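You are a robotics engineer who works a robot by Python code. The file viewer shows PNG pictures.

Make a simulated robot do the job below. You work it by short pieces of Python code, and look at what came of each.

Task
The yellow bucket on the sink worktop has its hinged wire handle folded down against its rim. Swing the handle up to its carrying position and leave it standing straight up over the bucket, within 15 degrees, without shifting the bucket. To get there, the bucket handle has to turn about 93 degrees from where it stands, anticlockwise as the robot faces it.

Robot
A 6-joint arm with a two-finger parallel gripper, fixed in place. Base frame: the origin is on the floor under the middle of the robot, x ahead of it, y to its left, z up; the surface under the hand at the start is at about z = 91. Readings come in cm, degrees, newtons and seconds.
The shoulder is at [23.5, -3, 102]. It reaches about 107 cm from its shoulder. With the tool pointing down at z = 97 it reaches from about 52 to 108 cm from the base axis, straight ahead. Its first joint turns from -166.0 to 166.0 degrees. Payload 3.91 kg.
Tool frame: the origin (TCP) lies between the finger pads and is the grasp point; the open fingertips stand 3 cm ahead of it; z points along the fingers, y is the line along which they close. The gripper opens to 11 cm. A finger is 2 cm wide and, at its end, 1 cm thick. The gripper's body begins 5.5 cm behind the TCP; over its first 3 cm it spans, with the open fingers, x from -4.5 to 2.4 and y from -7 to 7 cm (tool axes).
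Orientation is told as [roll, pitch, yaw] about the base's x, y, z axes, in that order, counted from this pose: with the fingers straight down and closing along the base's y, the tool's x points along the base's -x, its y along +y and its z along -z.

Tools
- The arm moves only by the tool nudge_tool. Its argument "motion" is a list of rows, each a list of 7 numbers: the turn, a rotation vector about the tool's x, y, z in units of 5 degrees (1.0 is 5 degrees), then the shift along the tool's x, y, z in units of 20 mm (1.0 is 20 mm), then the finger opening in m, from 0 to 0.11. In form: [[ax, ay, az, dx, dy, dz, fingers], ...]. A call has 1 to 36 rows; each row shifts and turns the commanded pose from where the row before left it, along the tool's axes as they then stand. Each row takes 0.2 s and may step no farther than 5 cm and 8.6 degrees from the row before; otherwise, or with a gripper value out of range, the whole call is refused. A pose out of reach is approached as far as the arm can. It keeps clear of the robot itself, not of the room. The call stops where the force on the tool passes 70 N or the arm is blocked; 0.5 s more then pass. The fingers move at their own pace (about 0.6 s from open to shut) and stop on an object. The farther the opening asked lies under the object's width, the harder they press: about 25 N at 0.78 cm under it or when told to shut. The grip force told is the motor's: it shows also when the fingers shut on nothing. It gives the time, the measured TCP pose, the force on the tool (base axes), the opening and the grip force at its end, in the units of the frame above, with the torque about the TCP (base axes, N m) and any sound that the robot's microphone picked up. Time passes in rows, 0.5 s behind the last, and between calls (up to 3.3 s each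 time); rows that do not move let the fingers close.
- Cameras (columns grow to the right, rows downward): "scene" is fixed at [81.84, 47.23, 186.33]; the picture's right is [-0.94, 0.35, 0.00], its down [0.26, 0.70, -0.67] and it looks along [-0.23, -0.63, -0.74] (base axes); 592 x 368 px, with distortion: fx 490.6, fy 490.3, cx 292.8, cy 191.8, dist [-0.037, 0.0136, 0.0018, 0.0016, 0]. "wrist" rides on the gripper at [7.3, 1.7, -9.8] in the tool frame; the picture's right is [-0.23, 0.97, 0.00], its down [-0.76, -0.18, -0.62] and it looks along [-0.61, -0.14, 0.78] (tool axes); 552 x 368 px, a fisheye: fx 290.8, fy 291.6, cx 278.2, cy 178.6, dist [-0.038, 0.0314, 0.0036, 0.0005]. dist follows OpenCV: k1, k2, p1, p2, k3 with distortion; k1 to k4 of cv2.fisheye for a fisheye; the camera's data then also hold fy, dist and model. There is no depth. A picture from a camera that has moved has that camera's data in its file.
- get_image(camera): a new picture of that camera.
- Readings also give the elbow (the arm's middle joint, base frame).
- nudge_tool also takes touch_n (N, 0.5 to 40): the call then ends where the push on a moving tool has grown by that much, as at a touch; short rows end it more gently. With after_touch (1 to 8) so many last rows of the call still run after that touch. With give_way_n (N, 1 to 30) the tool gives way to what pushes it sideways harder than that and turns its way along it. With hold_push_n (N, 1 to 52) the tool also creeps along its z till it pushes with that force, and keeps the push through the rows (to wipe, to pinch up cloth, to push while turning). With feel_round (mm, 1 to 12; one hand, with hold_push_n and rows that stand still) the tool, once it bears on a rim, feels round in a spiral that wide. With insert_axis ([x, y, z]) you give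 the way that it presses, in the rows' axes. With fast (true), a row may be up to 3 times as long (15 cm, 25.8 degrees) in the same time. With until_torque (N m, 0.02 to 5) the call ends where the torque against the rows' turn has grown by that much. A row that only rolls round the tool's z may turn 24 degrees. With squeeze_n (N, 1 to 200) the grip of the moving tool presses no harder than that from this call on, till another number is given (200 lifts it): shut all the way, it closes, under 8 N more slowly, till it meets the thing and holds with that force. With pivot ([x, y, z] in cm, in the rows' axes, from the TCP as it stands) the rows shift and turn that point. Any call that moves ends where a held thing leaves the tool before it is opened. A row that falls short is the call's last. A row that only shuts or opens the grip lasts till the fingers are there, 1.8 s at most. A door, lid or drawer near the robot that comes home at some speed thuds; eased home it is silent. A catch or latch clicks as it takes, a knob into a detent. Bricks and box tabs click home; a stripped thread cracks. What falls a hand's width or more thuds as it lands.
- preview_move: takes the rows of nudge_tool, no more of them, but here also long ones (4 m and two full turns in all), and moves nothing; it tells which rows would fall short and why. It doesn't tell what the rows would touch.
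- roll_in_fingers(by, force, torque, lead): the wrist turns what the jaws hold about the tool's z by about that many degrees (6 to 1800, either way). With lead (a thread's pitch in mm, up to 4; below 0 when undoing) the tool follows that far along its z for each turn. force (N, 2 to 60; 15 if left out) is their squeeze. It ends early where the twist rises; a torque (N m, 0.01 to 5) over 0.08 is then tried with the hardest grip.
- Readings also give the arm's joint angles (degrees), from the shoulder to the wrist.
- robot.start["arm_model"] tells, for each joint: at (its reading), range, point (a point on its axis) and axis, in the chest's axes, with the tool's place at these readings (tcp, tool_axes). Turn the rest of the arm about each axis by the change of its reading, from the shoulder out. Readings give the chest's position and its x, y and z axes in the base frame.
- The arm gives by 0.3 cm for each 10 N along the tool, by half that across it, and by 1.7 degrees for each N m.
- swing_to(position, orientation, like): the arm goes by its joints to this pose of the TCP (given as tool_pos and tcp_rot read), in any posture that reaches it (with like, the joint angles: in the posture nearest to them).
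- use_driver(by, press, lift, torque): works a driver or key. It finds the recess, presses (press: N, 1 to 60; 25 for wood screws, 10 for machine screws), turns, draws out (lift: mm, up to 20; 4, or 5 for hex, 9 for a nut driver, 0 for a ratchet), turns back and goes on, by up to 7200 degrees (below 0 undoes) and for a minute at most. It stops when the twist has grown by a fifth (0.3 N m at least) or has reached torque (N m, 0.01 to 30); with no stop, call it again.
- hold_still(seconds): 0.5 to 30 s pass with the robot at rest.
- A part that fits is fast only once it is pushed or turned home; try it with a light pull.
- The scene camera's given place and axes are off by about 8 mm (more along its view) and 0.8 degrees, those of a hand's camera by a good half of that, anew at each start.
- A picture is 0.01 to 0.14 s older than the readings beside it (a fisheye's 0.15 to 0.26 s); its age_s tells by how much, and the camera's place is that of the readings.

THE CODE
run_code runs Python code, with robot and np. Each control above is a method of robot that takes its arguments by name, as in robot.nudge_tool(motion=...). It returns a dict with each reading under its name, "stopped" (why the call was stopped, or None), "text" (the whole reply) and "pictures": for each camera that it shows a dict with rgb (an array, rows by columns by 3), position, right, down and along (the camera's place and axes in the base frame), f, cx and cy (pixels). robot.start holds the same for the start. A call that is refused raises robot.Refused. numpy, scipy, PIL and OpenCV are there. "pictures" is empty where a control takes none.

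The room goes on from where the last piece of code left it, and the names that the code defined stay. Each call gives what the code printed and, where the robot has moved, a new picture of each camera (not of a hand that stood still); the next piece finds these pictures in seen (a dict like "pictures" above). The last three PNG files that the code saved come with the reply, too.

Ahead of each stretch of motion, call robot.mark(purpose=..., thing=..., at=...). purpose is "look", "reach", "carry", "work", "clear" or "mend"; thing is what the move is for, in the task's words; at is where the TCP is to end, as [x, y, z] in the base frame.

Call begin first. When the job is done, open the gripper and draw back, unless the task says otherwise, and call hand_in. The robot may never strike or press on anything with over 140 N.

Request:
begin()

```text
The code runs in /workdir/runs/start0.
time_s: 0.0
tool_pos: [62.67, -12.9, 143.6]
tcp_rot: [-0.1, 0.0, 0.1]
contact_force: [0.7, 0.7, -0.3]
moment: [0.01, -0.01, 0.01]
opening: 11.01
gripper_force: 0.1
joint angles: [14.2, -3.5, 0.0, 73.2, 0.0, 110.3, -14.2]
elbow: [24.74, -3.35, 145.28]
chest position: [23.5, -0.04, 102.04]
chest axes: [[1.0, 0.0004, -0.0001], [-0.0004, 1.0, 0.0], [0.0001, 0.0, 1.0]]
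at 0 s; pictures: scene, wrist
```

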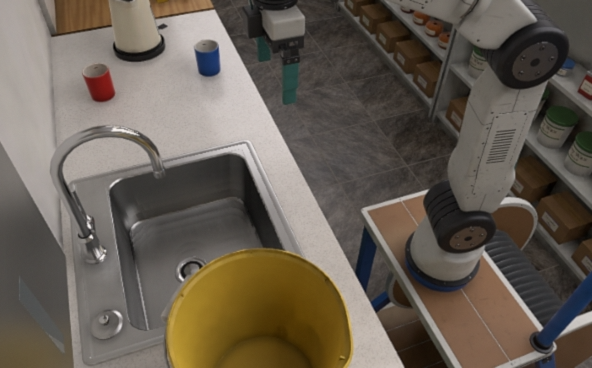

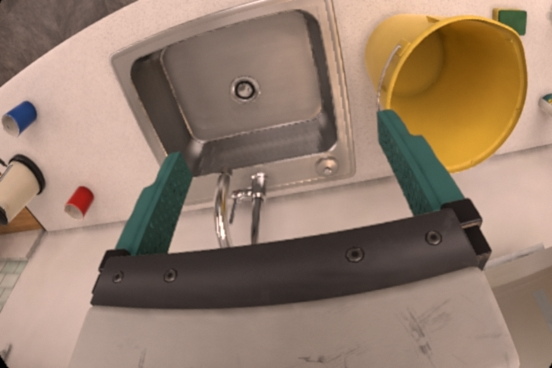

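```python
import cv2
from PIL import Image
print(robot.start.keys())
print(robot.start['arm_model'])
P=robot.start['pictures']
for k,p in P.items():
    print(k,{a:b for a,b in p.items() if a!='rgb'})
def crop(p,box,s,name):
    im=Image.fromarray(p['rgb'].astype(np.uint8)).crop(box)
    im=im.resize((im.width*s,im.height*s),Image.BICUBIC); im.save(name)
crop(P['scene'],(140,228,380,368),5,'a.png')
crop(P['wrist'],(350,0,552,190),5,'b.png')
```

```text
dict_keys(['stopped', 'text', 'time_s', 'tool_pos', 'tcp_rot', 'contact_force', 'moment', 'opening', 'gripper_force', 'joint angles', 'elbow', 'chest position', 'chest axes', 'pictures', 'arm_model'])
{'at': [14.17, -3.55, 0.0, 73.23, -0.03, 110.27, -14.21], 'range': [[-164.0, 164.0], [-84.0, 118.0], [0.0, 0.0], [2.0, 147.0], [-164.0, 164.0], [-115.0, 115.0], [-172.0, 172.0]], 'point': [[-0.01, -3.0, -14.99], [-0.01, -3.0, 0.01], [-0.78, -2.8, 12.88], [1.41, -3.36, 43.18], [12.53, -6.16, 51.84], [39.12, -12.87, 62.0], [39.12, -12.88, 55.0]], 'axis': [[0.0001, 0.0, -1.0], [0.2447, 0.9696, 0.0], [0.0, 0.0, 0.0], [0.2447, 0.9696, 0.0], [0.9093, -0.2295, 0.3473], [0.2449, 0.9695, -0.0006], [0.0007, -0.0007, -1.0]], 'slides': [False, False, False, False, False, False, False], 'tcp': [39.13, -12.89, 41.5], 'tool_axes': [[-1.0, -0.0005, -0.0007], [-0.0005, 1.0, -0.0007], [0.0007, -0.0007, -1.0]]}
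scene {'position': array([ 81.84,  47.23, 186.33]), 'right': array([-0.9376,  0.3478,  0.    ]), 'down': array([ 0.2585,  0.6969, -0.6689]), 'along': array([-0.2326, -0.6272, -0.7433]), 'f': 490.6, 'cx': 292.8, 'cy': 191.8, 'fy': 490.3, 'dist': array([-0.037 ,  0.0136,  0.0018,  0.0016,  0.    ]), 'model': 'radial', 'age_s': 0.103}
wrist {'position': array([ 55.16, -11.  , 153.23]), 'right': array([2.277e-01, 9.738e-01, 9.000e-04]), 'down': array([ 0.7614, -0.1786,  0.6232]), 'along': array([ 0.607 , -0.1412, -0.7821]), 'f': 290.8, 'cx': 278.2, 'cy': 178.6, 'fy': 291.6, 'dist': array([-0.038 ,  0.0314,  0.0036,  0.0005]), 'model': 'fisheye', 'age_s': 0.201}
at 0 s; pictures: a.png, b.png
```

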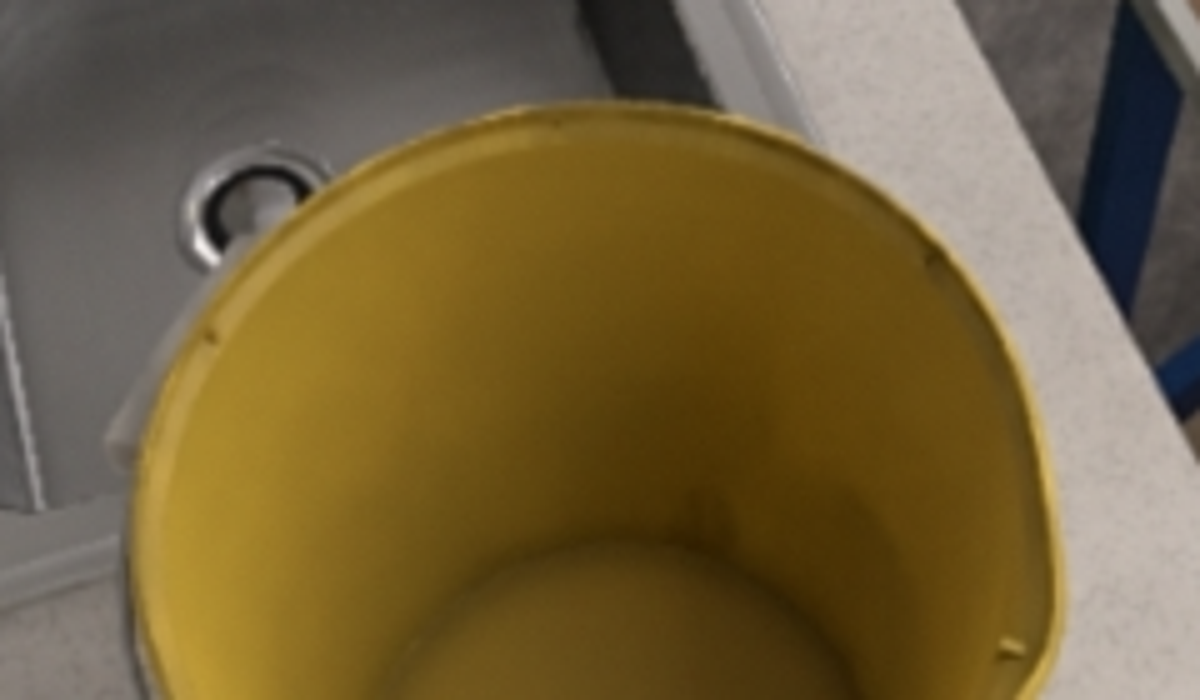

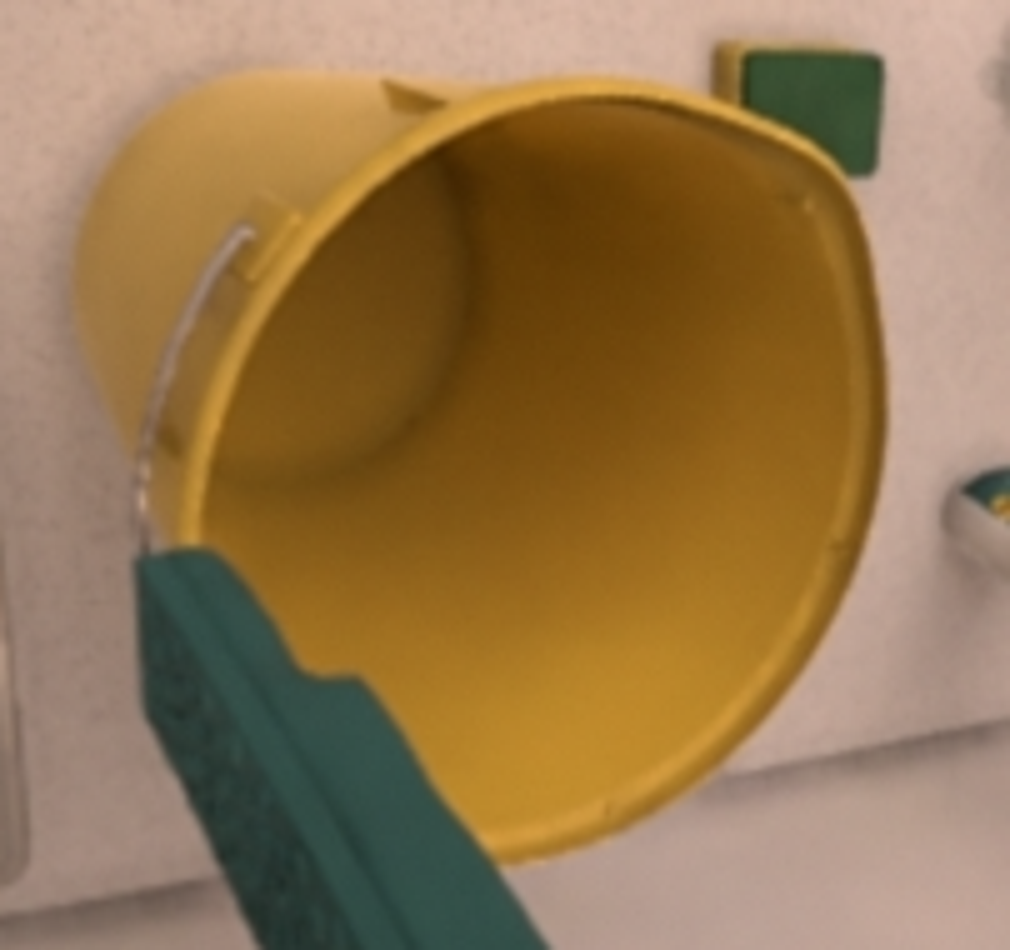

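```python
from scipy.optimize import least_squares
from scipy.spatial.transform import Rotation as Rot
def KD(p):
    return np.array([[p['f'],0,p['cx']],[0,p['fy'],p['cy']],[0,0,1.]]),np.array(p['dist'],float)
def Rc(p): return np.array([p['right'],p['down'],p['along']])
def ray(p,uv):
    K,D=KD(p); uv=np.array(uv,float).reshape(-1,1,2)
    n=(cv2.fisheye.undistortPoints(uv,K,D) if p['model']=='fisheye' else cv2.undistortPoints(uv,K,D)).reshape(-1,2)
    d=np.c_[n,np.ones(len(n))]@Rc(p)
    return d/np.linalg.norm(d,axis=1)[:,None]
def proj(p,X):
    K,D=KD(p); c=((np.array(X,float).reshape(-1,3)-p['position'])@Rc(p).T).reshape(-1,1,3)
    z=np.zeros(3)
    return (cv2.fisheye.projectPoints(c,z,z,K,D)[0] if p['model']=='fisheye' else cv2.projectPoints(c,z,z,K,D)[0]).reshape(-1,2)
def onz(p,uv,z):
    d=ray(p,uv); return p['position']+d*((z-p['position'][2])/d[:,2])[:,None]
def un(pts,box,s): return (np.array(pts,float)+0.5)/s-0.5+np.array(box[:2])
S0,W0=P['scene'],P['wrist']
rs=un([(160,695),(135,600),(133,500),(155,390),(210,300),(300,205),(400,145),(500,110),(600,99),(700,108),(800,142),(900,205),(980,290),(1035,400)],(140,228),5)
rw=un([(180,530),(190,440),(225,340),(290,235),(370,160),(450,105),(530,82),(600,75),(886,400),(880,500),(850,600),(790,700),(700,785),(600,840),(520,863)],(350,0),5)
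def circ(X):
    A=np.c_[2*X[:,0],2*X[:,1],np.ones(len(X))]; b=(X[:,:2]**2).sum(1)
    s=np.linalg.lstsq(A,b,rcond=None)[0]; r=np.sqrt(s[2]+s[0]**2+s[1]**2)
    return s[0],s[1],r,np.std(np.hypot(X[:,0]-s[0],X[:,1]-s[1])-r)
for z in range(108,126,2):
    print(z,np.round(circ(onz(S0,rs,z)),2),np.round(circ(onz(W0,rw,z)),2),np.round(circ(np.r_[onz(S0,rs,z),onz(W0,rw,z)]),2))
for z in (112,114,116):
    print(z,onz(W0,un([(250,232),(200,290),(160,380),(140,500),(830,160)],(350,0),5),z).round(1), onz(S0,un([(120,450),(245,245)],(140,228),5),z).round(1))
```

```text
108 [7.370e+01 7.530e+00 1.581e+01 7.000e-02] [80.43 20.32 17.39  0.2 ] [77.97 15.25 19.56  4.59]
110 [7.391e+01 8.540e+00 1.541e+01 7.000e-02] [79.31 18.94 16.62  0.19] [77.33 14.93 18.3   3.75]
112 [7.411e+01 9.550e+00 1.501e+01 7.000e-02] [78.19 17.55 15.85  0.18] [76.7  14.56 17.08  2.9 ]
114 [7.432e+01 1.057e+01 1.460e+01 7.000e-02] [77.08 16.17 15.08  0.17] [76.09 14.13 15.92  2.04]
116 [7.453e+01 1.158e+01 1.420e+01 7.000e-02] [75.96 14.78 14.31  0.17] [75.48 13.61 14.81  1.17]
118 [7.474e+01 1.260e+01 1.380e+01 7.000e-02] [74.84 13.4  13.54  0.16] [74.9  12.99 13.77  0.35]
120 [7.494e+01 1.361e+01 1.339e+01 6.000e-02] [73.73 12.01 12.78  0.15] [74.36 12.24 12.83  0.67]
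122 [7.515e+01 1.462e+01 1.299e+01 6.000e-02] [72.61 10.63 12.01  0.14] [73.87 11.36 12.04  1.56]
124 [7.536e+01 1.564e+01 1.258e+01 6.000e-02] [71.49  9.24 11.24  0.13] [73.47 10.42 11.45  2.49]
112 [[ 66.8   4.8 112. ]
 [ 68.5   3.  112. ]
 [ 71.2   1.5 112. ]
 [ 75.2   0.5 112. ]
 [ 65.3  28.1 112. ]] [[ 88.5   3.4 112. ]
 [ 82.9  -3.  112. ]]
114 [[ 66.3   4.1 114. ]
 [ 67.8   2.4 114. ]
 [ 70.5   0.9 114. ]
 [ 74.2  -0.  114. ]
 [ 64.9  26.2 114. ]] [[ 88.3   4.6 114. ]
 [ 82.9  -1.6 114. ]]
116 [[ 65.7   3.3 116. ]
 [ 67.2   1.7 116. ]
 [ 69.7   0.3 116. ]
 [ 73.3  -0.6 116. ]
 [ 64.4  24.3 116. ]] [[ 88.2   5.8 116. ]
 [ 82.8  -0.3 116. ]]
at 0 s; pictures: none, as the robot has not moved
```

```python
def grab(cam,n=6):
    ps=[]
    for i in range(n):
        r=robot.get_image(camera=cam); ps.append(r['pictures'][cam])
    p=dict(ps[-1]); p['rgb']=np.mean([q['rgb'].astype(float) for q in ps],0)
    return p
S0=grab('scene');W0=grab('wrist')
def tri(*obs):
    A=np.zeros((3,3));b=np.zeros(3);L=[]
    for p,uv in obs:
        d=ray(p,uv)[0];M=np.eye(3)-np.outer(d,d);A+=M;b+=M@p['position'];L.append((M,p['position']))
    X=np.linalg.solve(A,b);return X.round(2),[round(float(np.linalg.norm(M@(X-o))),2) for M,o in L]
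print('drain',tri((S0,(192,270)),(W0,(245,89))))
print('plug',tri((S0,(106,320)),(W0,(328,166))))
print('tapbase',tri((S0,(95,256)),(W0,(259,178))))
print('tap tip',tri((S0,(160,175)),(W0,(225,176))))
print('spout mark',tri((S0,un([(1012,648)],(140,228),5)),(W0,un([(803,203)],(350,0),5))))
crop(S0,(150,260,230,368),9,'a.png')
crop(W0,(365,5,455,120),9,'b.png')
crop(S0,(0,0,592,368),2,'c.png')
```

```text
drain (array([ 81.48, -26.71,  78.44]), [0.79, 0.79])
plug (array([100.34,  -9.06,  95.17]), [1.13, 1.13])
tapbase (array([101.52, -27.5 ,  93.17]), [1.07, 1.07])
tap tip (array([ 83.02, -27.06, 114.27]), [0.28, 0.28])
spout mark (array([ 65.09,  21.87, 117.61]), [0.23, 0.23])
at 0 s; pictures: a.png, b.png, c.png
```

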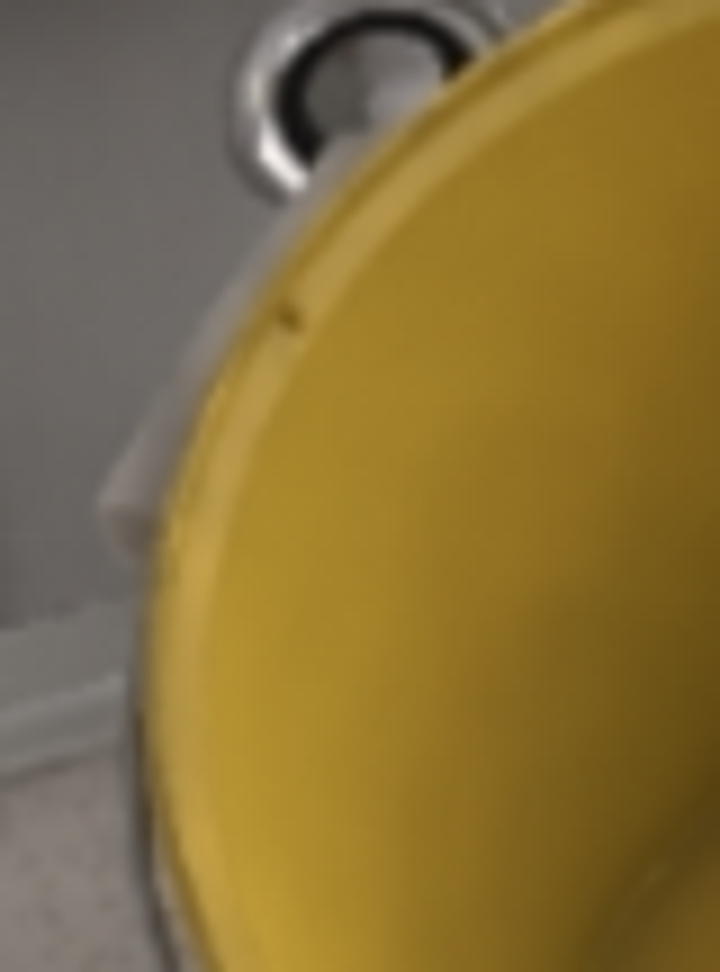

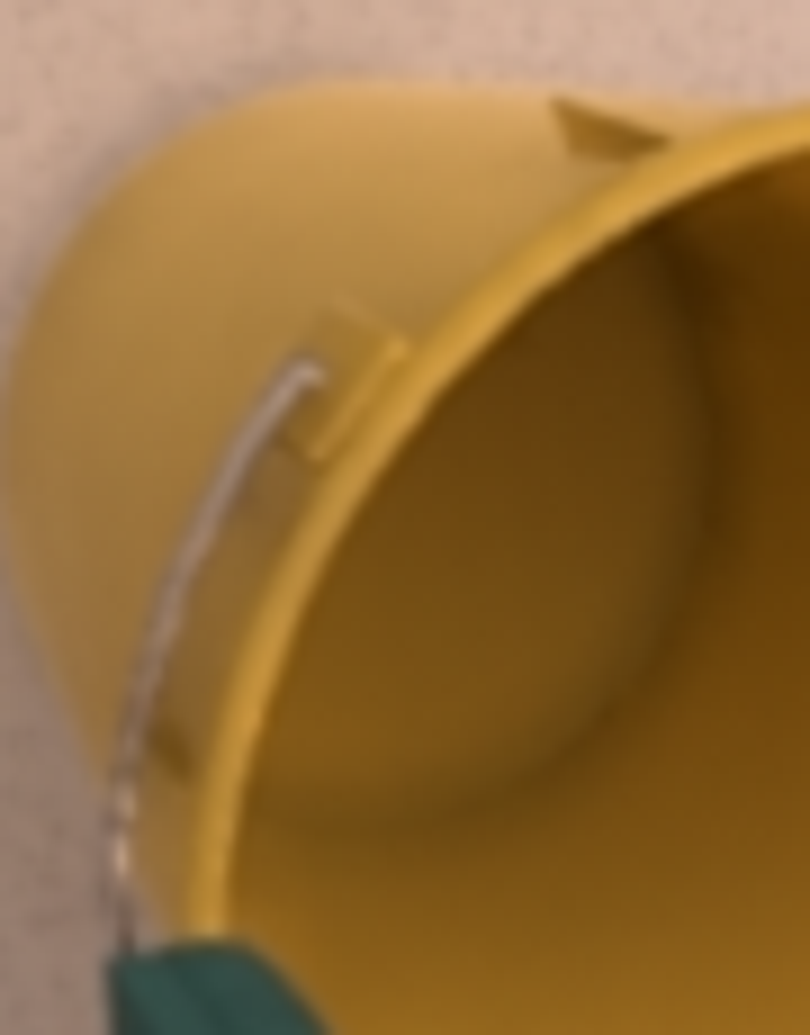

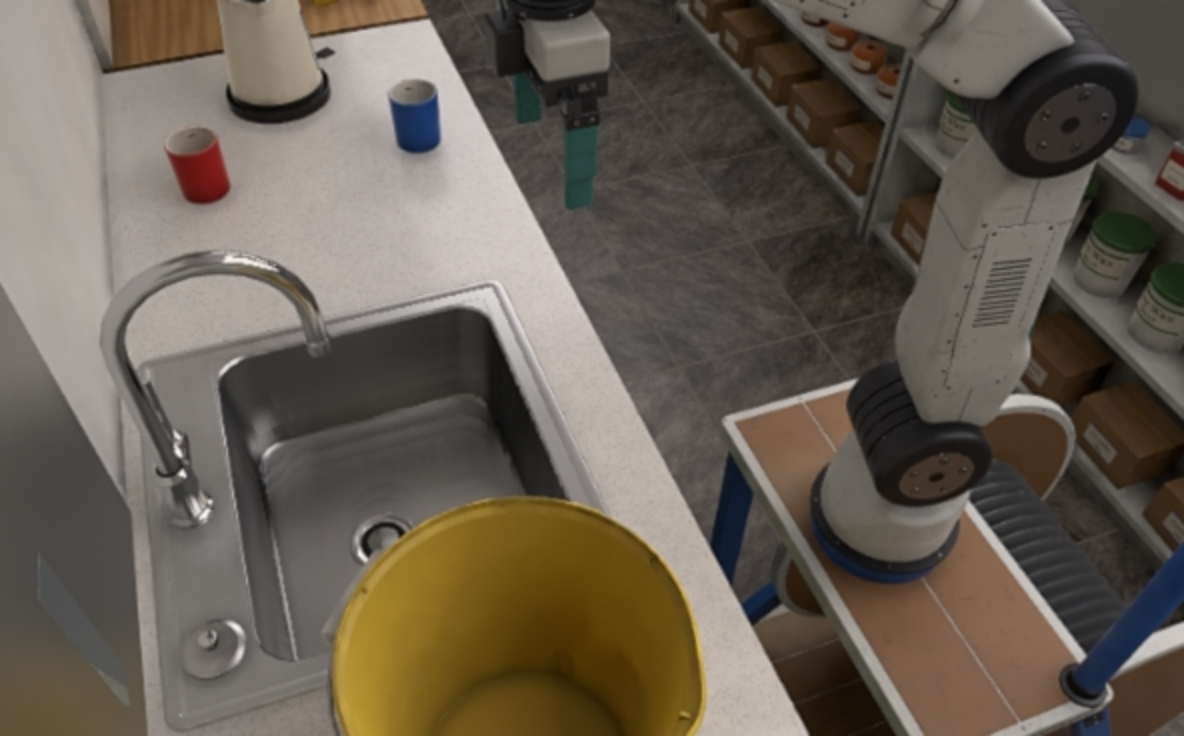

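```python
def onx(p,uv,x):
    d=ray(p,uv); return p['position']+d*((x-p['position'][0])/d[:,0])[:,None]
print('wall',onz(W0,[(380,178),(500,153),(100,225)],91).round(1),onz(S0,[(53,60),(60,200)],91).round(1))
for x in (95,98,101,107):
    print(x,onx(S0,[(0,145),(65,255),(73,365)],x).round(1).tolist(),onx(W0,[(487,270),(520,365),(550,245)],x).round(1).tolist())
crop(W0,(440,200,552,368),5,'a.png')
R0=np.diag([-1.,1,-1])
def pose(r): return np.array(r['tool_pos'],float),Rot.from_euler('xyz',r['tcp_rot'],degrees=True).as_matrix()@R0
def toolR(az,a):
    u=np.array([np.cos(np.radians(az)),np.sin(np.radians(az)),0]);k=np.array([0,0,1.]);a=np.radians(a)
    z=-u*np.sin(a)-k*np.cos(a); y=-u*np.cos(a)+k*np.sin(a)
    return np.c_[np.cross(y,z),y,z]
def rows_from(p,R,path):
    out=[]
    for q,Q,g in path:
        out.append([*(Rot.from_matrix(R.T@Q).as_rotvec(degrees=True)/5),*(R.T@(q-p)/2),g]); p,R=q,Q
    return [[float(v) for v in r] for r in out]
def lin(p,R,q,Q,g0,g1,n,ease=True):
    rv=Rot.from_matrix(R.T@Q).as_rotvec();o=[]
    for i in range(1,n+1):
        t=i/n; s=t*t*(3-2*t) if ease else t
        o.append((p+(q-p)*s,R@Rot.from_rotvec(rv*s).as_matrix(),g0+(g1-g0)*s))
    return o
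p0,Rr=pose(robot.start)
G=np.array([85.6,2.6,115.5])
for a in (20,30,35,40,45):
    Q=toolR(-43,a)
    for back in (14,2.3):
        r=robot.preview_move(motion=rows_from(p0,Rr,lin(p0,Rr,G-Q[:,2]*back,Q,.11,.05,14)))
        print(a,back,r['text'])
```

```text
wall [[109.9   6.2  91. ]
 [109.5  49.6  91. ]
 [109.8 -92.8  91. ]] [[ 109.3 -121.1   91. ]
 [ 109.8  -51.7   91. ]]
95 [[95.0, 8.8, 157.6], [95.0, 8.9, 140.9], [95.0, 22.4, 141.0]] [[95.0, 13.4, 134.5], [95.0, 12.3, 150.4], [95.0, 28.2, 134.2]]
98 [[98.0, 0.1, 151.0], [98.0, 0.2, 130.6], [98.0, 16.8, 130.6]] [[98.0, 15.2, 133.1], [98.0, 14.0, 150.2], [98.0, 31.1, 132.8]]
101 [[101.0, -8.7, 144.5], [101.0, -8.5, 120.2], [101.0, 11.1, 120.3]] [[101.0, 17.1, 131.7], [101.0, 15.8, 150.0], [101.0, 34.1, 131.4]]
107 [[107.0, -26.2, 131.4], [107.0, -26.0, 99.5], [107.0, -0.2, 99.6]] [[107.0, 20.8, 128.9], [107.0, 19.3, 149.5], [107.0, 40.0, 128.5]]
20 14 would fall short: row 12, 13 (row 12: joint 5 at its end (1 is at the shoulder); short by 1.1 cm and 2.0 degrees; no clear posture reaches the last pose from here; it does with the tool turned by [0.0, -15.0, -4.0] degrees about the base axes)
20 2.3 every row is in reach
30 14 would fall short: row 9, 10, 11, 12, 13 (row 9: joint 5 at its end (1 is at the shoulder); short by 1.2 cm and 2.0 degrees; no clear posture reaches the last pose from here; it does with the tool turned by [19.0, -18.0, -15.0] degrees about the base axes)
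30 2.3 every row is in reach
35 14 would fall short: row 8, 9, 10, 11, 12, 13 (row 8: joint 5 at its end (1 is at the shoulder); short by 1.2 cm and 2.0 degrees; no clear posture reaches the last pose from here; it does with the tool turned by [18.0, -17.0, -17.0] degrees about the base axes)
35 2.3 every row is in reach
40 14 would fall short: row 8, 9, 10, 11, 12, 13 (row 8: joint 5 at its end (1 is at the shoulder); short by 3.6 cm and 6.0 degrees; no clear posture reaches the last pose from here)
40 2.3 every row is in reach
45 14 would fall short: row 7, 8, 9, 10, 11, 12, 13 (row 7: joint 5 at its end (1 is at the shoulder); short by 1.9 cm and 4.0 degrees; no clear posture reaches the last pose from here)
45 2.3 would fall short: row 13 (row 13: joint 5 at its end (1 is at the shoulder); short by 1.5 cm and 3.0 degrees; no clear posture reaches the last pose from here; it does with the tool turned by [-10.0, -11.0, 0.0] degrees about the base axes)
at 0 s; pictures: scene, wrist, a.png
```

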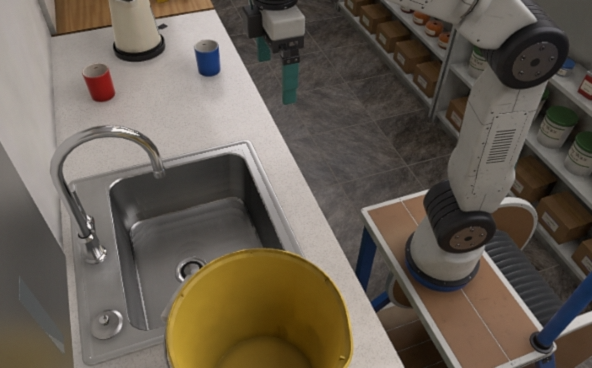

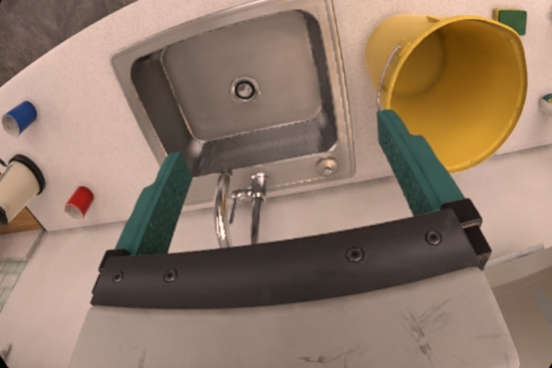

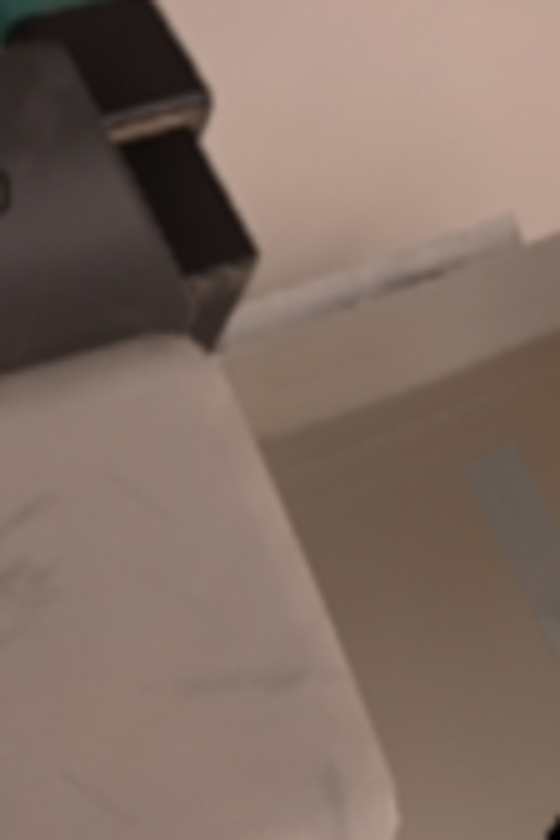

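```python
print(tri((S0,(63,343)),(W0,(533,292))),tri((S0,(64,353)),(W0,(542,289))))
for x in (94,95,96,97):
    print(x,onx(S0,[(0,145),(65,255),(73,365),(63,343),(64,353)],x).round(1).tolist(),onx(W0,[(492,287),(551,267),(533,292),(542,289)],x).round(1).tolist())
crop(S0,(0,120,130,368),4,'a.png')
crop(S0,(220,0,592,150),3,'b.png')
print(r.keys())
```

```text
(array([ 95.69,  19.88, 140.84]), [0.17, 0.17]) (array([ 95.39,  21.36, 141.2 ]), [0.36, 0.36])
94 [[94.0, 11.7, 159.8], [94.0, 11.9, 144.4], [94.0, 24.3, 144.4], [94.0, 23.3, 146.8], [94.0, 24.2, 146.7]] [[94.0, 12.3, 138.0], [94.0, 24.6, 138.5], [94.0, 18.8, 141.2], [94.0, 20.6, 141.4]]
95 [[95.0, 8.8, 157.6], [95.0, 8.9, 140.9], [95.0, 22.4, 141.0], [95.0, 21.3, 143.5], [95.0, 22.3, 143.4]] [[95.0, 12.9, 137.6], [95.0, 25.5, 138.1], [95.0, 19.5, 140.9], [95.0, 21.4, 141.1]]
96 [[96.0, 5.9, 155.4], [96.0, 6.0, 137.5], [96.0, 20.6, 137.5], [96.0, 19.4, 140.2], [96.0, 20.4, 140.1]] [[96.0, 13.5, 137.3], [96.0, 26.4, 137.8], [96.0, 20.3, 140.6], [96.0, 22.2, 140.8]]
97 [[97.0, 3.0, 153.2], [97.0, 3.1, 134.0], [97.0, 18.7, 134.1], [97.0, 17.4, 137.0], [97.0, 18.5, 136.9]] [[97.0, 14.1, 136.9], [97.0, 27.3, 137.4], [97.0, 21.1, 140.3], [97.0, 23.1, 140.4]]
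dict_keys(['stopped', 'text', 'would fall short', 'pictures'])
at 0 s; pictures: a.png, b.png
```

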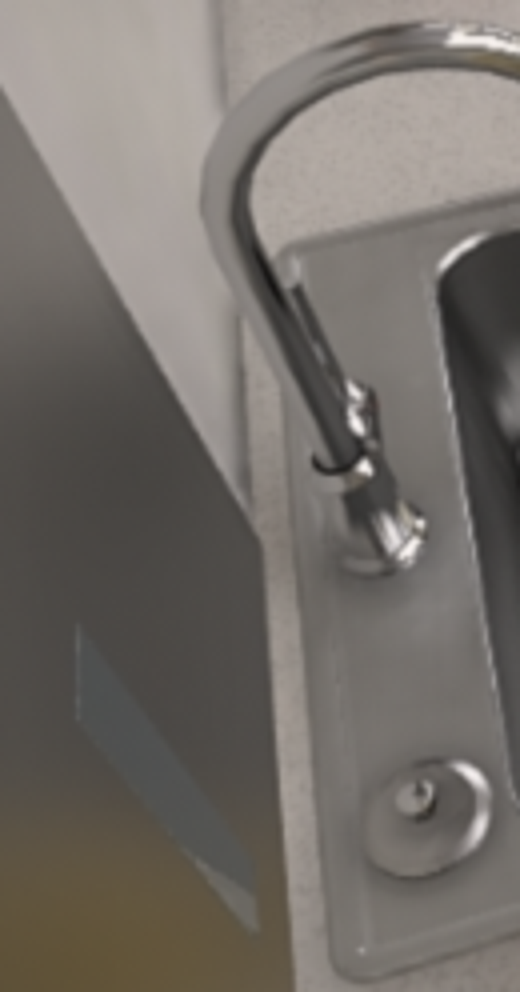

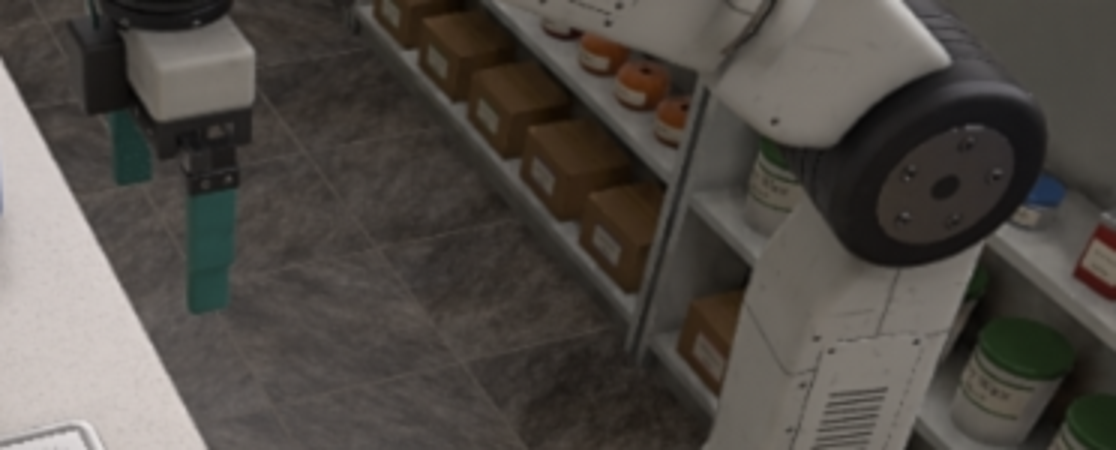

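```python
C=np.array([74.7,12.9,116.]);az=-43
u=np.array([np.cos(np.radians(az)),np.sin(np.radians(az)),0]);h=np.array([-u[1],u[0],0])
Q=toolR(az,28);pre=G-Q[:,2]*9
print(pre)
full=lin(p0,Rr,pre,Q,.11,.04,10,ease=False)
print(robot.preview_move(motion=rows_from(p0,Rr,full))['text'])
camR=Rc(W0)@Rr; camp=Rr.T@(W0['position']-p0)
def wcam(p,R):
    c=dict(W0);M=camR@R.T;c['right'],c['down'],c['along']=M;c['position']=p+R@camp;return c
for i,(p,R,g) in enumerate(full):
    c=wcam(p,R)
    print(i+1,p.round(1),c['position'].round(1),proj(c,[C-14*h,G,C+14*h,C-14*u,p+R@[0,-g*50,3],p+R@[0,g*50,3]]).round().tolist())
```

```text
[ 88.69014789  -0.28160952 123.44652834]
would fall short: row 10 (row 10: joint 5 at its end (1 is at the shoulder); short by 0.7 cm and 1.0 degrees; no clear posture reaches the last pose from here; it does with the tool turned by [-10.0, -11.0, 0.0] degrees about the base axes)
1 [ 65.3 -11.6 141.6] [ 57.8 -10.8 151.4] [[380.0, 40.0], [377.0, 168.0], [481.0, 148.0], [497.0, 37.0], [185.0, 163.0], [374.0, 124.0]]
2 [ 67.9 -10.4 139.6] [ 60.6 -10.6 149.6] [[367.0, 34.0], [357.0, 172.0], [467.0, 156.0], [488.0, 40.0], [190.0, 161.0], [367.0, 126.0]]
3 [ 70.5  -9.1 137.6] [ 63.5 -10.3 147.7] [[356.0, 25.0], [338.0, 175.0], [454.0, 162.0], [481.0, 42.0], [196.0, 160.0], [361.0, 127.0]]
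4 [ 73.1  -7.9 135.5] [ 66.4 -10.1 145.7] [[348.0, 13.0], [321.0, 175.0], [442.0, 167.0], [475.0, 42.0], [201.0, 159.0], [354.0, 128.0]]
5 [ 75.7  -6.6 133.5] [ 69.5  -9.8 143.7] [[343.0, -3.0], [304.0, 173.0], [432.0, 170.0], [471.0, 41.0], [207.0, 157.0], [348.0, 129.0]]
6 [ 78.3  -5.3 131.5] [ 72.6  -9.5 141.6] [[343.0, -22.0], [290.0, 167.0], [424.0, 172.0], [469.0, 39.0], [213.0, 156.0], [341.0, 130.0]]
7 [ 80.9  -4.1 129.5] [ 75.7  -9.2 139.5] [[349.0, -42.0], [278.0, 158.0], [418.0, 173.0], [470.0, 37.0], [219.0, 155.0], [334.0, 131.0]]
8 [ 83.5  -2.8 127.5] [ 79.   -8.7 137.3] [[360.0, -64.0], [270.0, 144.0], [415.0, 172.0], [472.0, 34.0], [225.0, 153.0], [327.0, 133.0]]
9 [ 86.1  -1.5 125.5] [ 82.3  -8.3 135.1] [[377.0, -85.0], [269.0, 124.0], [414.0, 170.0], [475.0, 31.0], [232.0, 152.0], [321.0, 134.0]]
10 [ 88.7  -0.3 123.4] [ 85.7  -7.7 132.8] [[399.0, -103.0], [276.0, 98.0], [416.0, 167.0], [480.0, 30.0], [238.0, 151.0], [314.0, 135.0]]
at 0 s; pictures: scene, wrist
```

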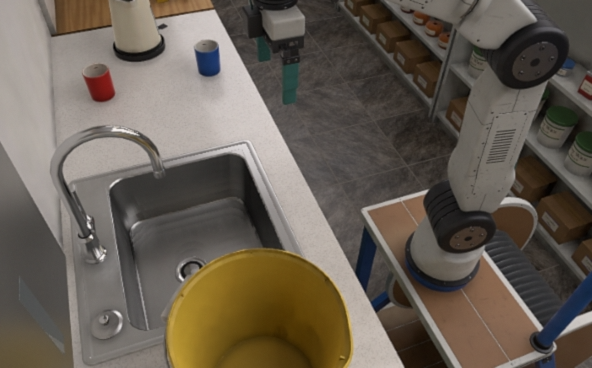

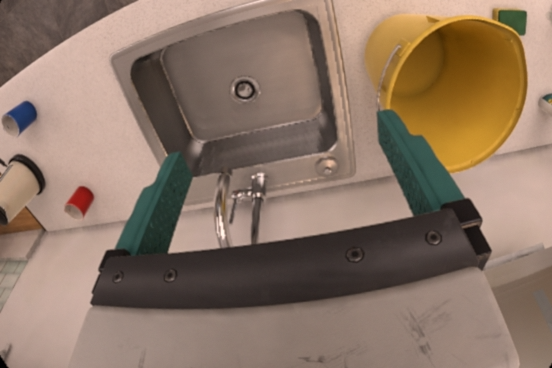

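```python
robot.mark(purpose="reach",thing="bucket handle",at=[86.6,1.7,117.4])
p,R,g=full[3]
r=robot.nudge_tool(motion=rows_from(p0,Rr,lin(p0,Rr,p,R,.11,.09,7)))
print(r['text'])
W1=grab('wrist')
crop(W1,(270,0,552,220),4,'a.png')
```

```text
time_s: 1.9
tool_pos: [73.13, -7.84, 135.35]
tcp_rot: [11.0, 2.6, 18.7]
contact_force: [0.7, 1.1, -0.4]
moment: [0.02, 0.0, 0.0]
opening: 9.13
gripper_force: 0.0
joint angles: [9.0, 9.0, 0.0, 70.8, 8.9, 107.5, -25.3]
elbow: [34.11, -4.64, 143.67]
joints allow a turn about the tool's z of: [190.0, -140.0]
chest position: [23.5, -0.05, 102.04]
chest axes: [[1.0, 0.0, -0.0001], [0.0, 1.0, 0.0], [0.0001, 0.0, 1.0]]
at 2 s; pictures: scene, wrist, a.png
```

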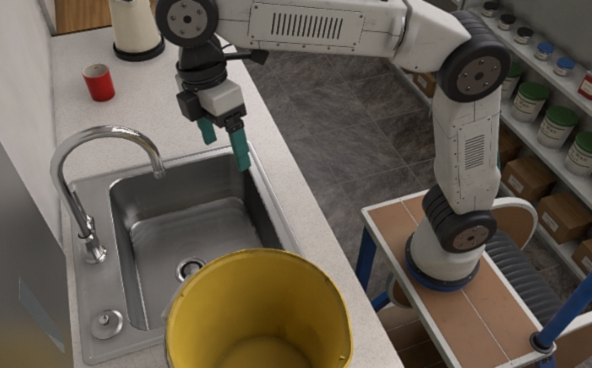

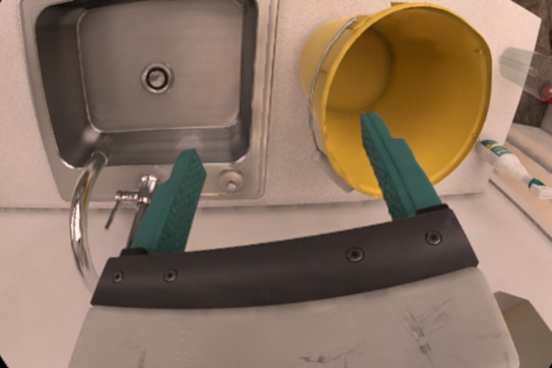

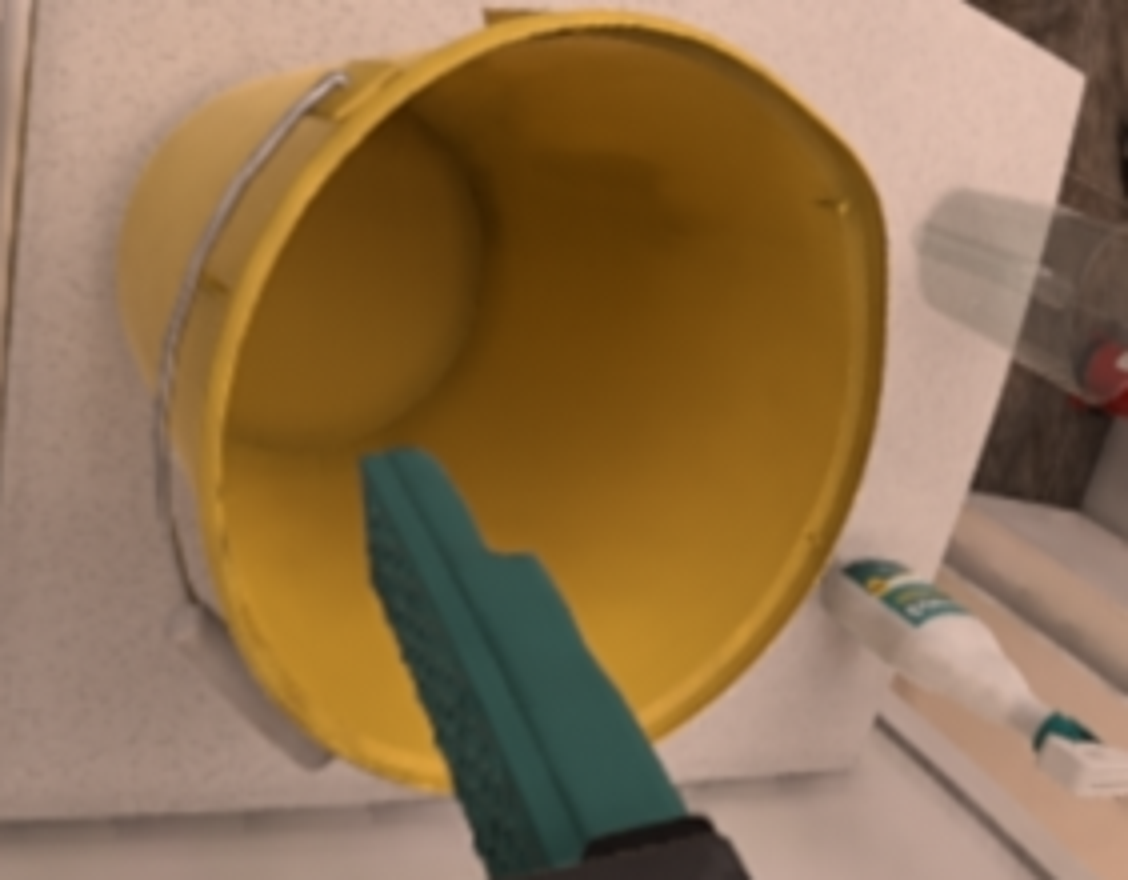

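```python
p1,R1,_=full[3]; p2,R2,_=full[8]
r=robot.nudge_tool(motion=rows_from(p1,R1,lin(p1,R1,p2,R2,.09,.06,8)))
print(r['text'])
W2=grab('wrist')
crop(W2,(220,0,552,220),4,'a.png')
crop(W2,(230,50,330,170),8,'b.png')
crop(W1,(295,120,385,205),10,'c.png')
```

```text
time_s: 4.0
tool_pos: [86.1, -1.54, 125.43]
tcp_rot: [25.2, 1.1, 42.5]
contact_force: [0.2, 0.4, 0.2]
moment: [0.02, 0.01, 0.01]
opening: 6.11
gripper_force: 0.1
joint angles: [4.0, 32.1, 0.0, 53.0, 17.8, 113.3, -41.8]
elbow: [49.8, -4.95, 136.3]
joints allow a turn about the tool's z of: [210.0, -130.0]
chest position: [23.5, -0.05, 102.04]
chest axes: [[1.0, 0.0, -0.0002], [0.0, 1.0, 0.0], [0.0002, 0.0, 1.0]]
at 4 s; pictures: scene, wrist, a.png, b.png, c.png
```

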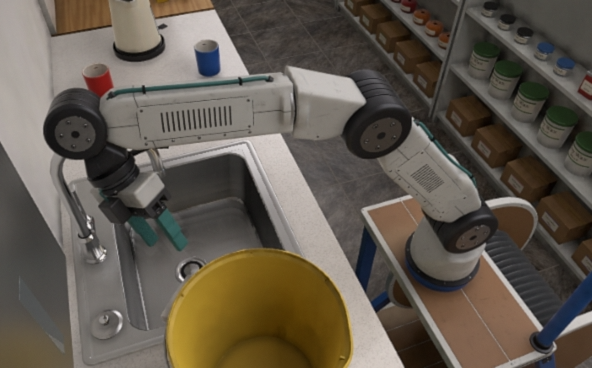

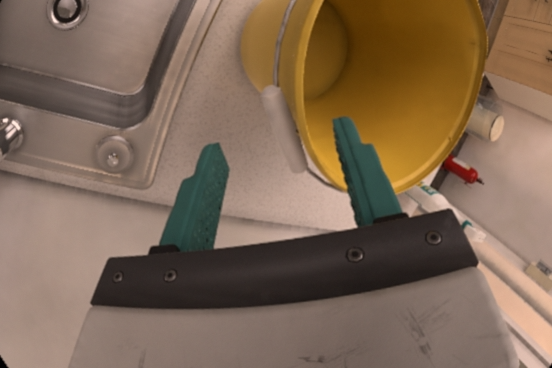

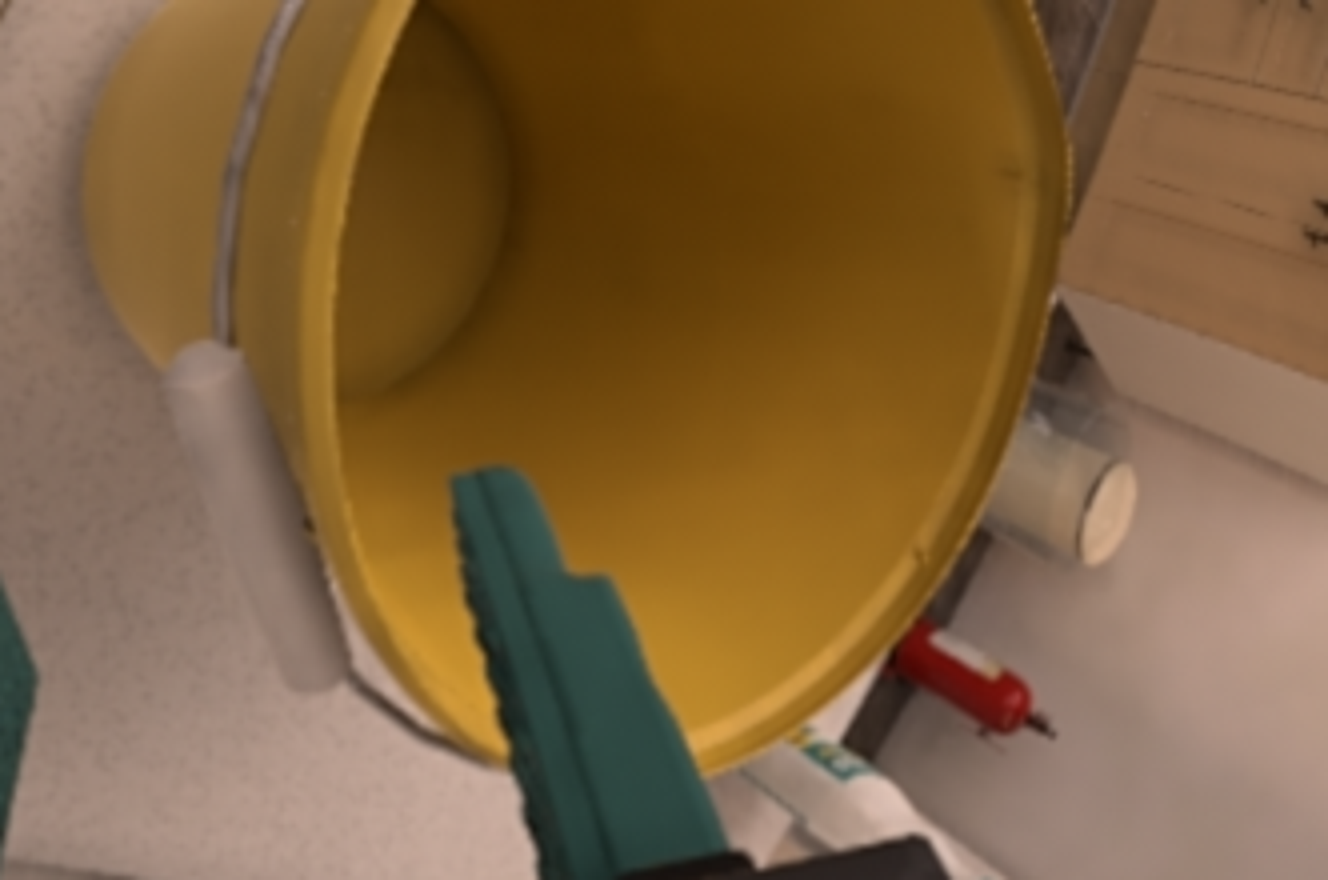

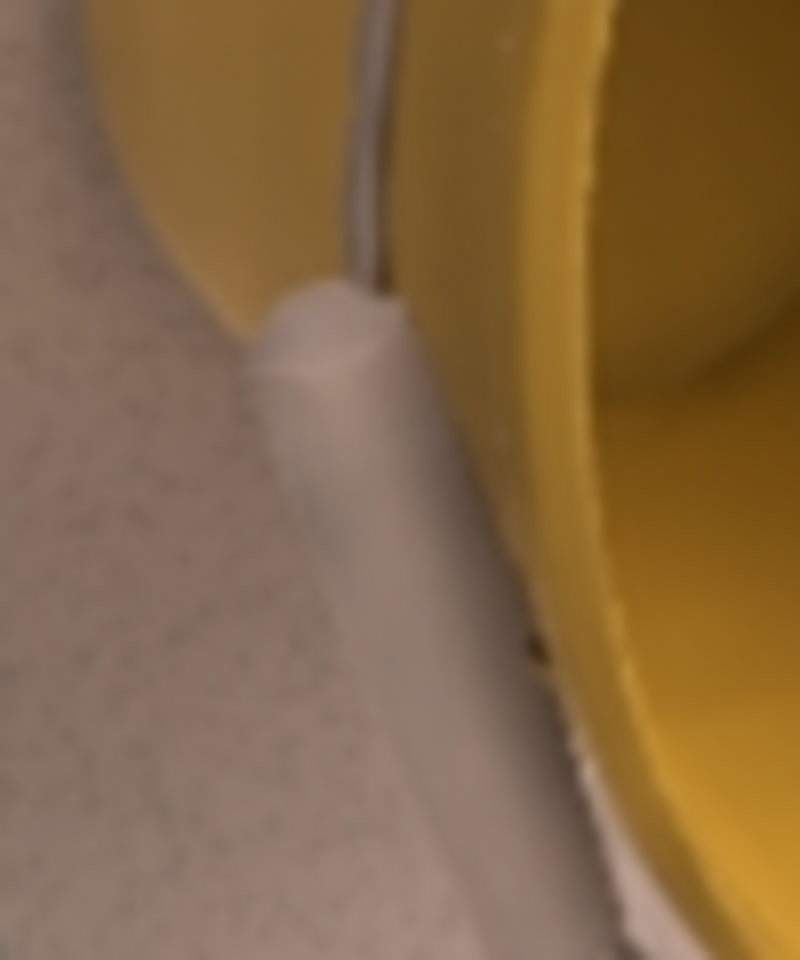

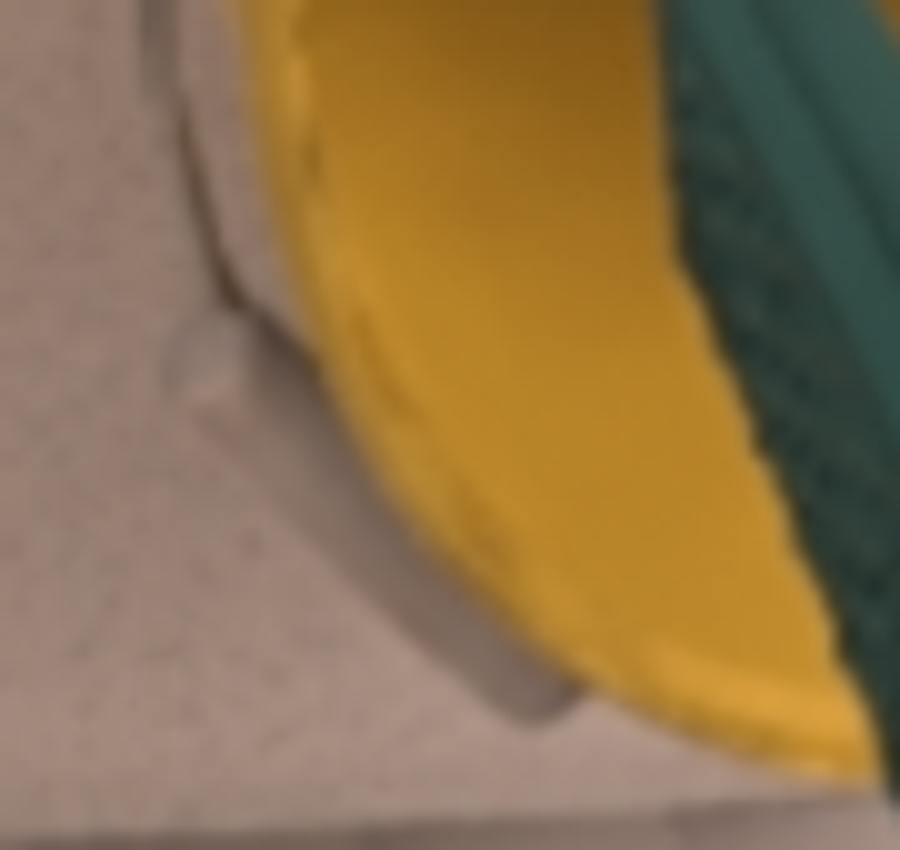

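```python
S2=grab('scene'); r2=r
def sheet(items,name,half=15,s=10,cols=4):
    rows_=(len(items)+cols-1)//cols; w=2*half*s
    im=Image.new('RGB',(cols*w,rows_*w))
    for i,(p,(x,y)) in enumerate(items):
        c=Image.fromarray(p['rgb'].astype(np.uint8)).crop((x-half,y-half,x+half,y+half)).resize((w,w),Image.BICUBIC)
        im.paste(c,((i%cols)*w,(i//cols)*w))
    im.save(name)
    def back(X,Y):
        i=int(Y//w)*cols+int(X//w);p,(x,y)=items[i]
        return (p,un([(X%w,Y%w)],(x-half,y-half),s)[0])
    return back
bA=sheet([(W0,(245,89)),(W1,(157,78)),(W2,(67,12)),(S0,(192,270)),(W0,(328,166)),(W1,(231,182)),(W2,(115,156)),(S0,(106,322)),
(W0,(510,40)),(W1,(480,52)),(W2,(473,43)),(S0,(342,357))],'a.png')
bB=sheet([(W0,(517,109)),(W1,(473,135)),(W2,(450,139)),(S0,(182,295)),(W0,(176,160)),(W1,(191,158)),(W2,(214,153)),(W0,(400,46)),
(W0,(387,118)),(W1,(370,120)),(W2,(342,124)),(W1,(355,20))],'b.png')
im=W2['rgb'][75:185,245:325]; im=np.clip((im-im.mean((0,1)))*3+128,0,255).astype(np.uint8)
Image.fromarray(im).resize((720,990),Image.BICUBIC).save('c.png')
```

```text
at 4 s; pictures: a.png, b.png, c.png
```

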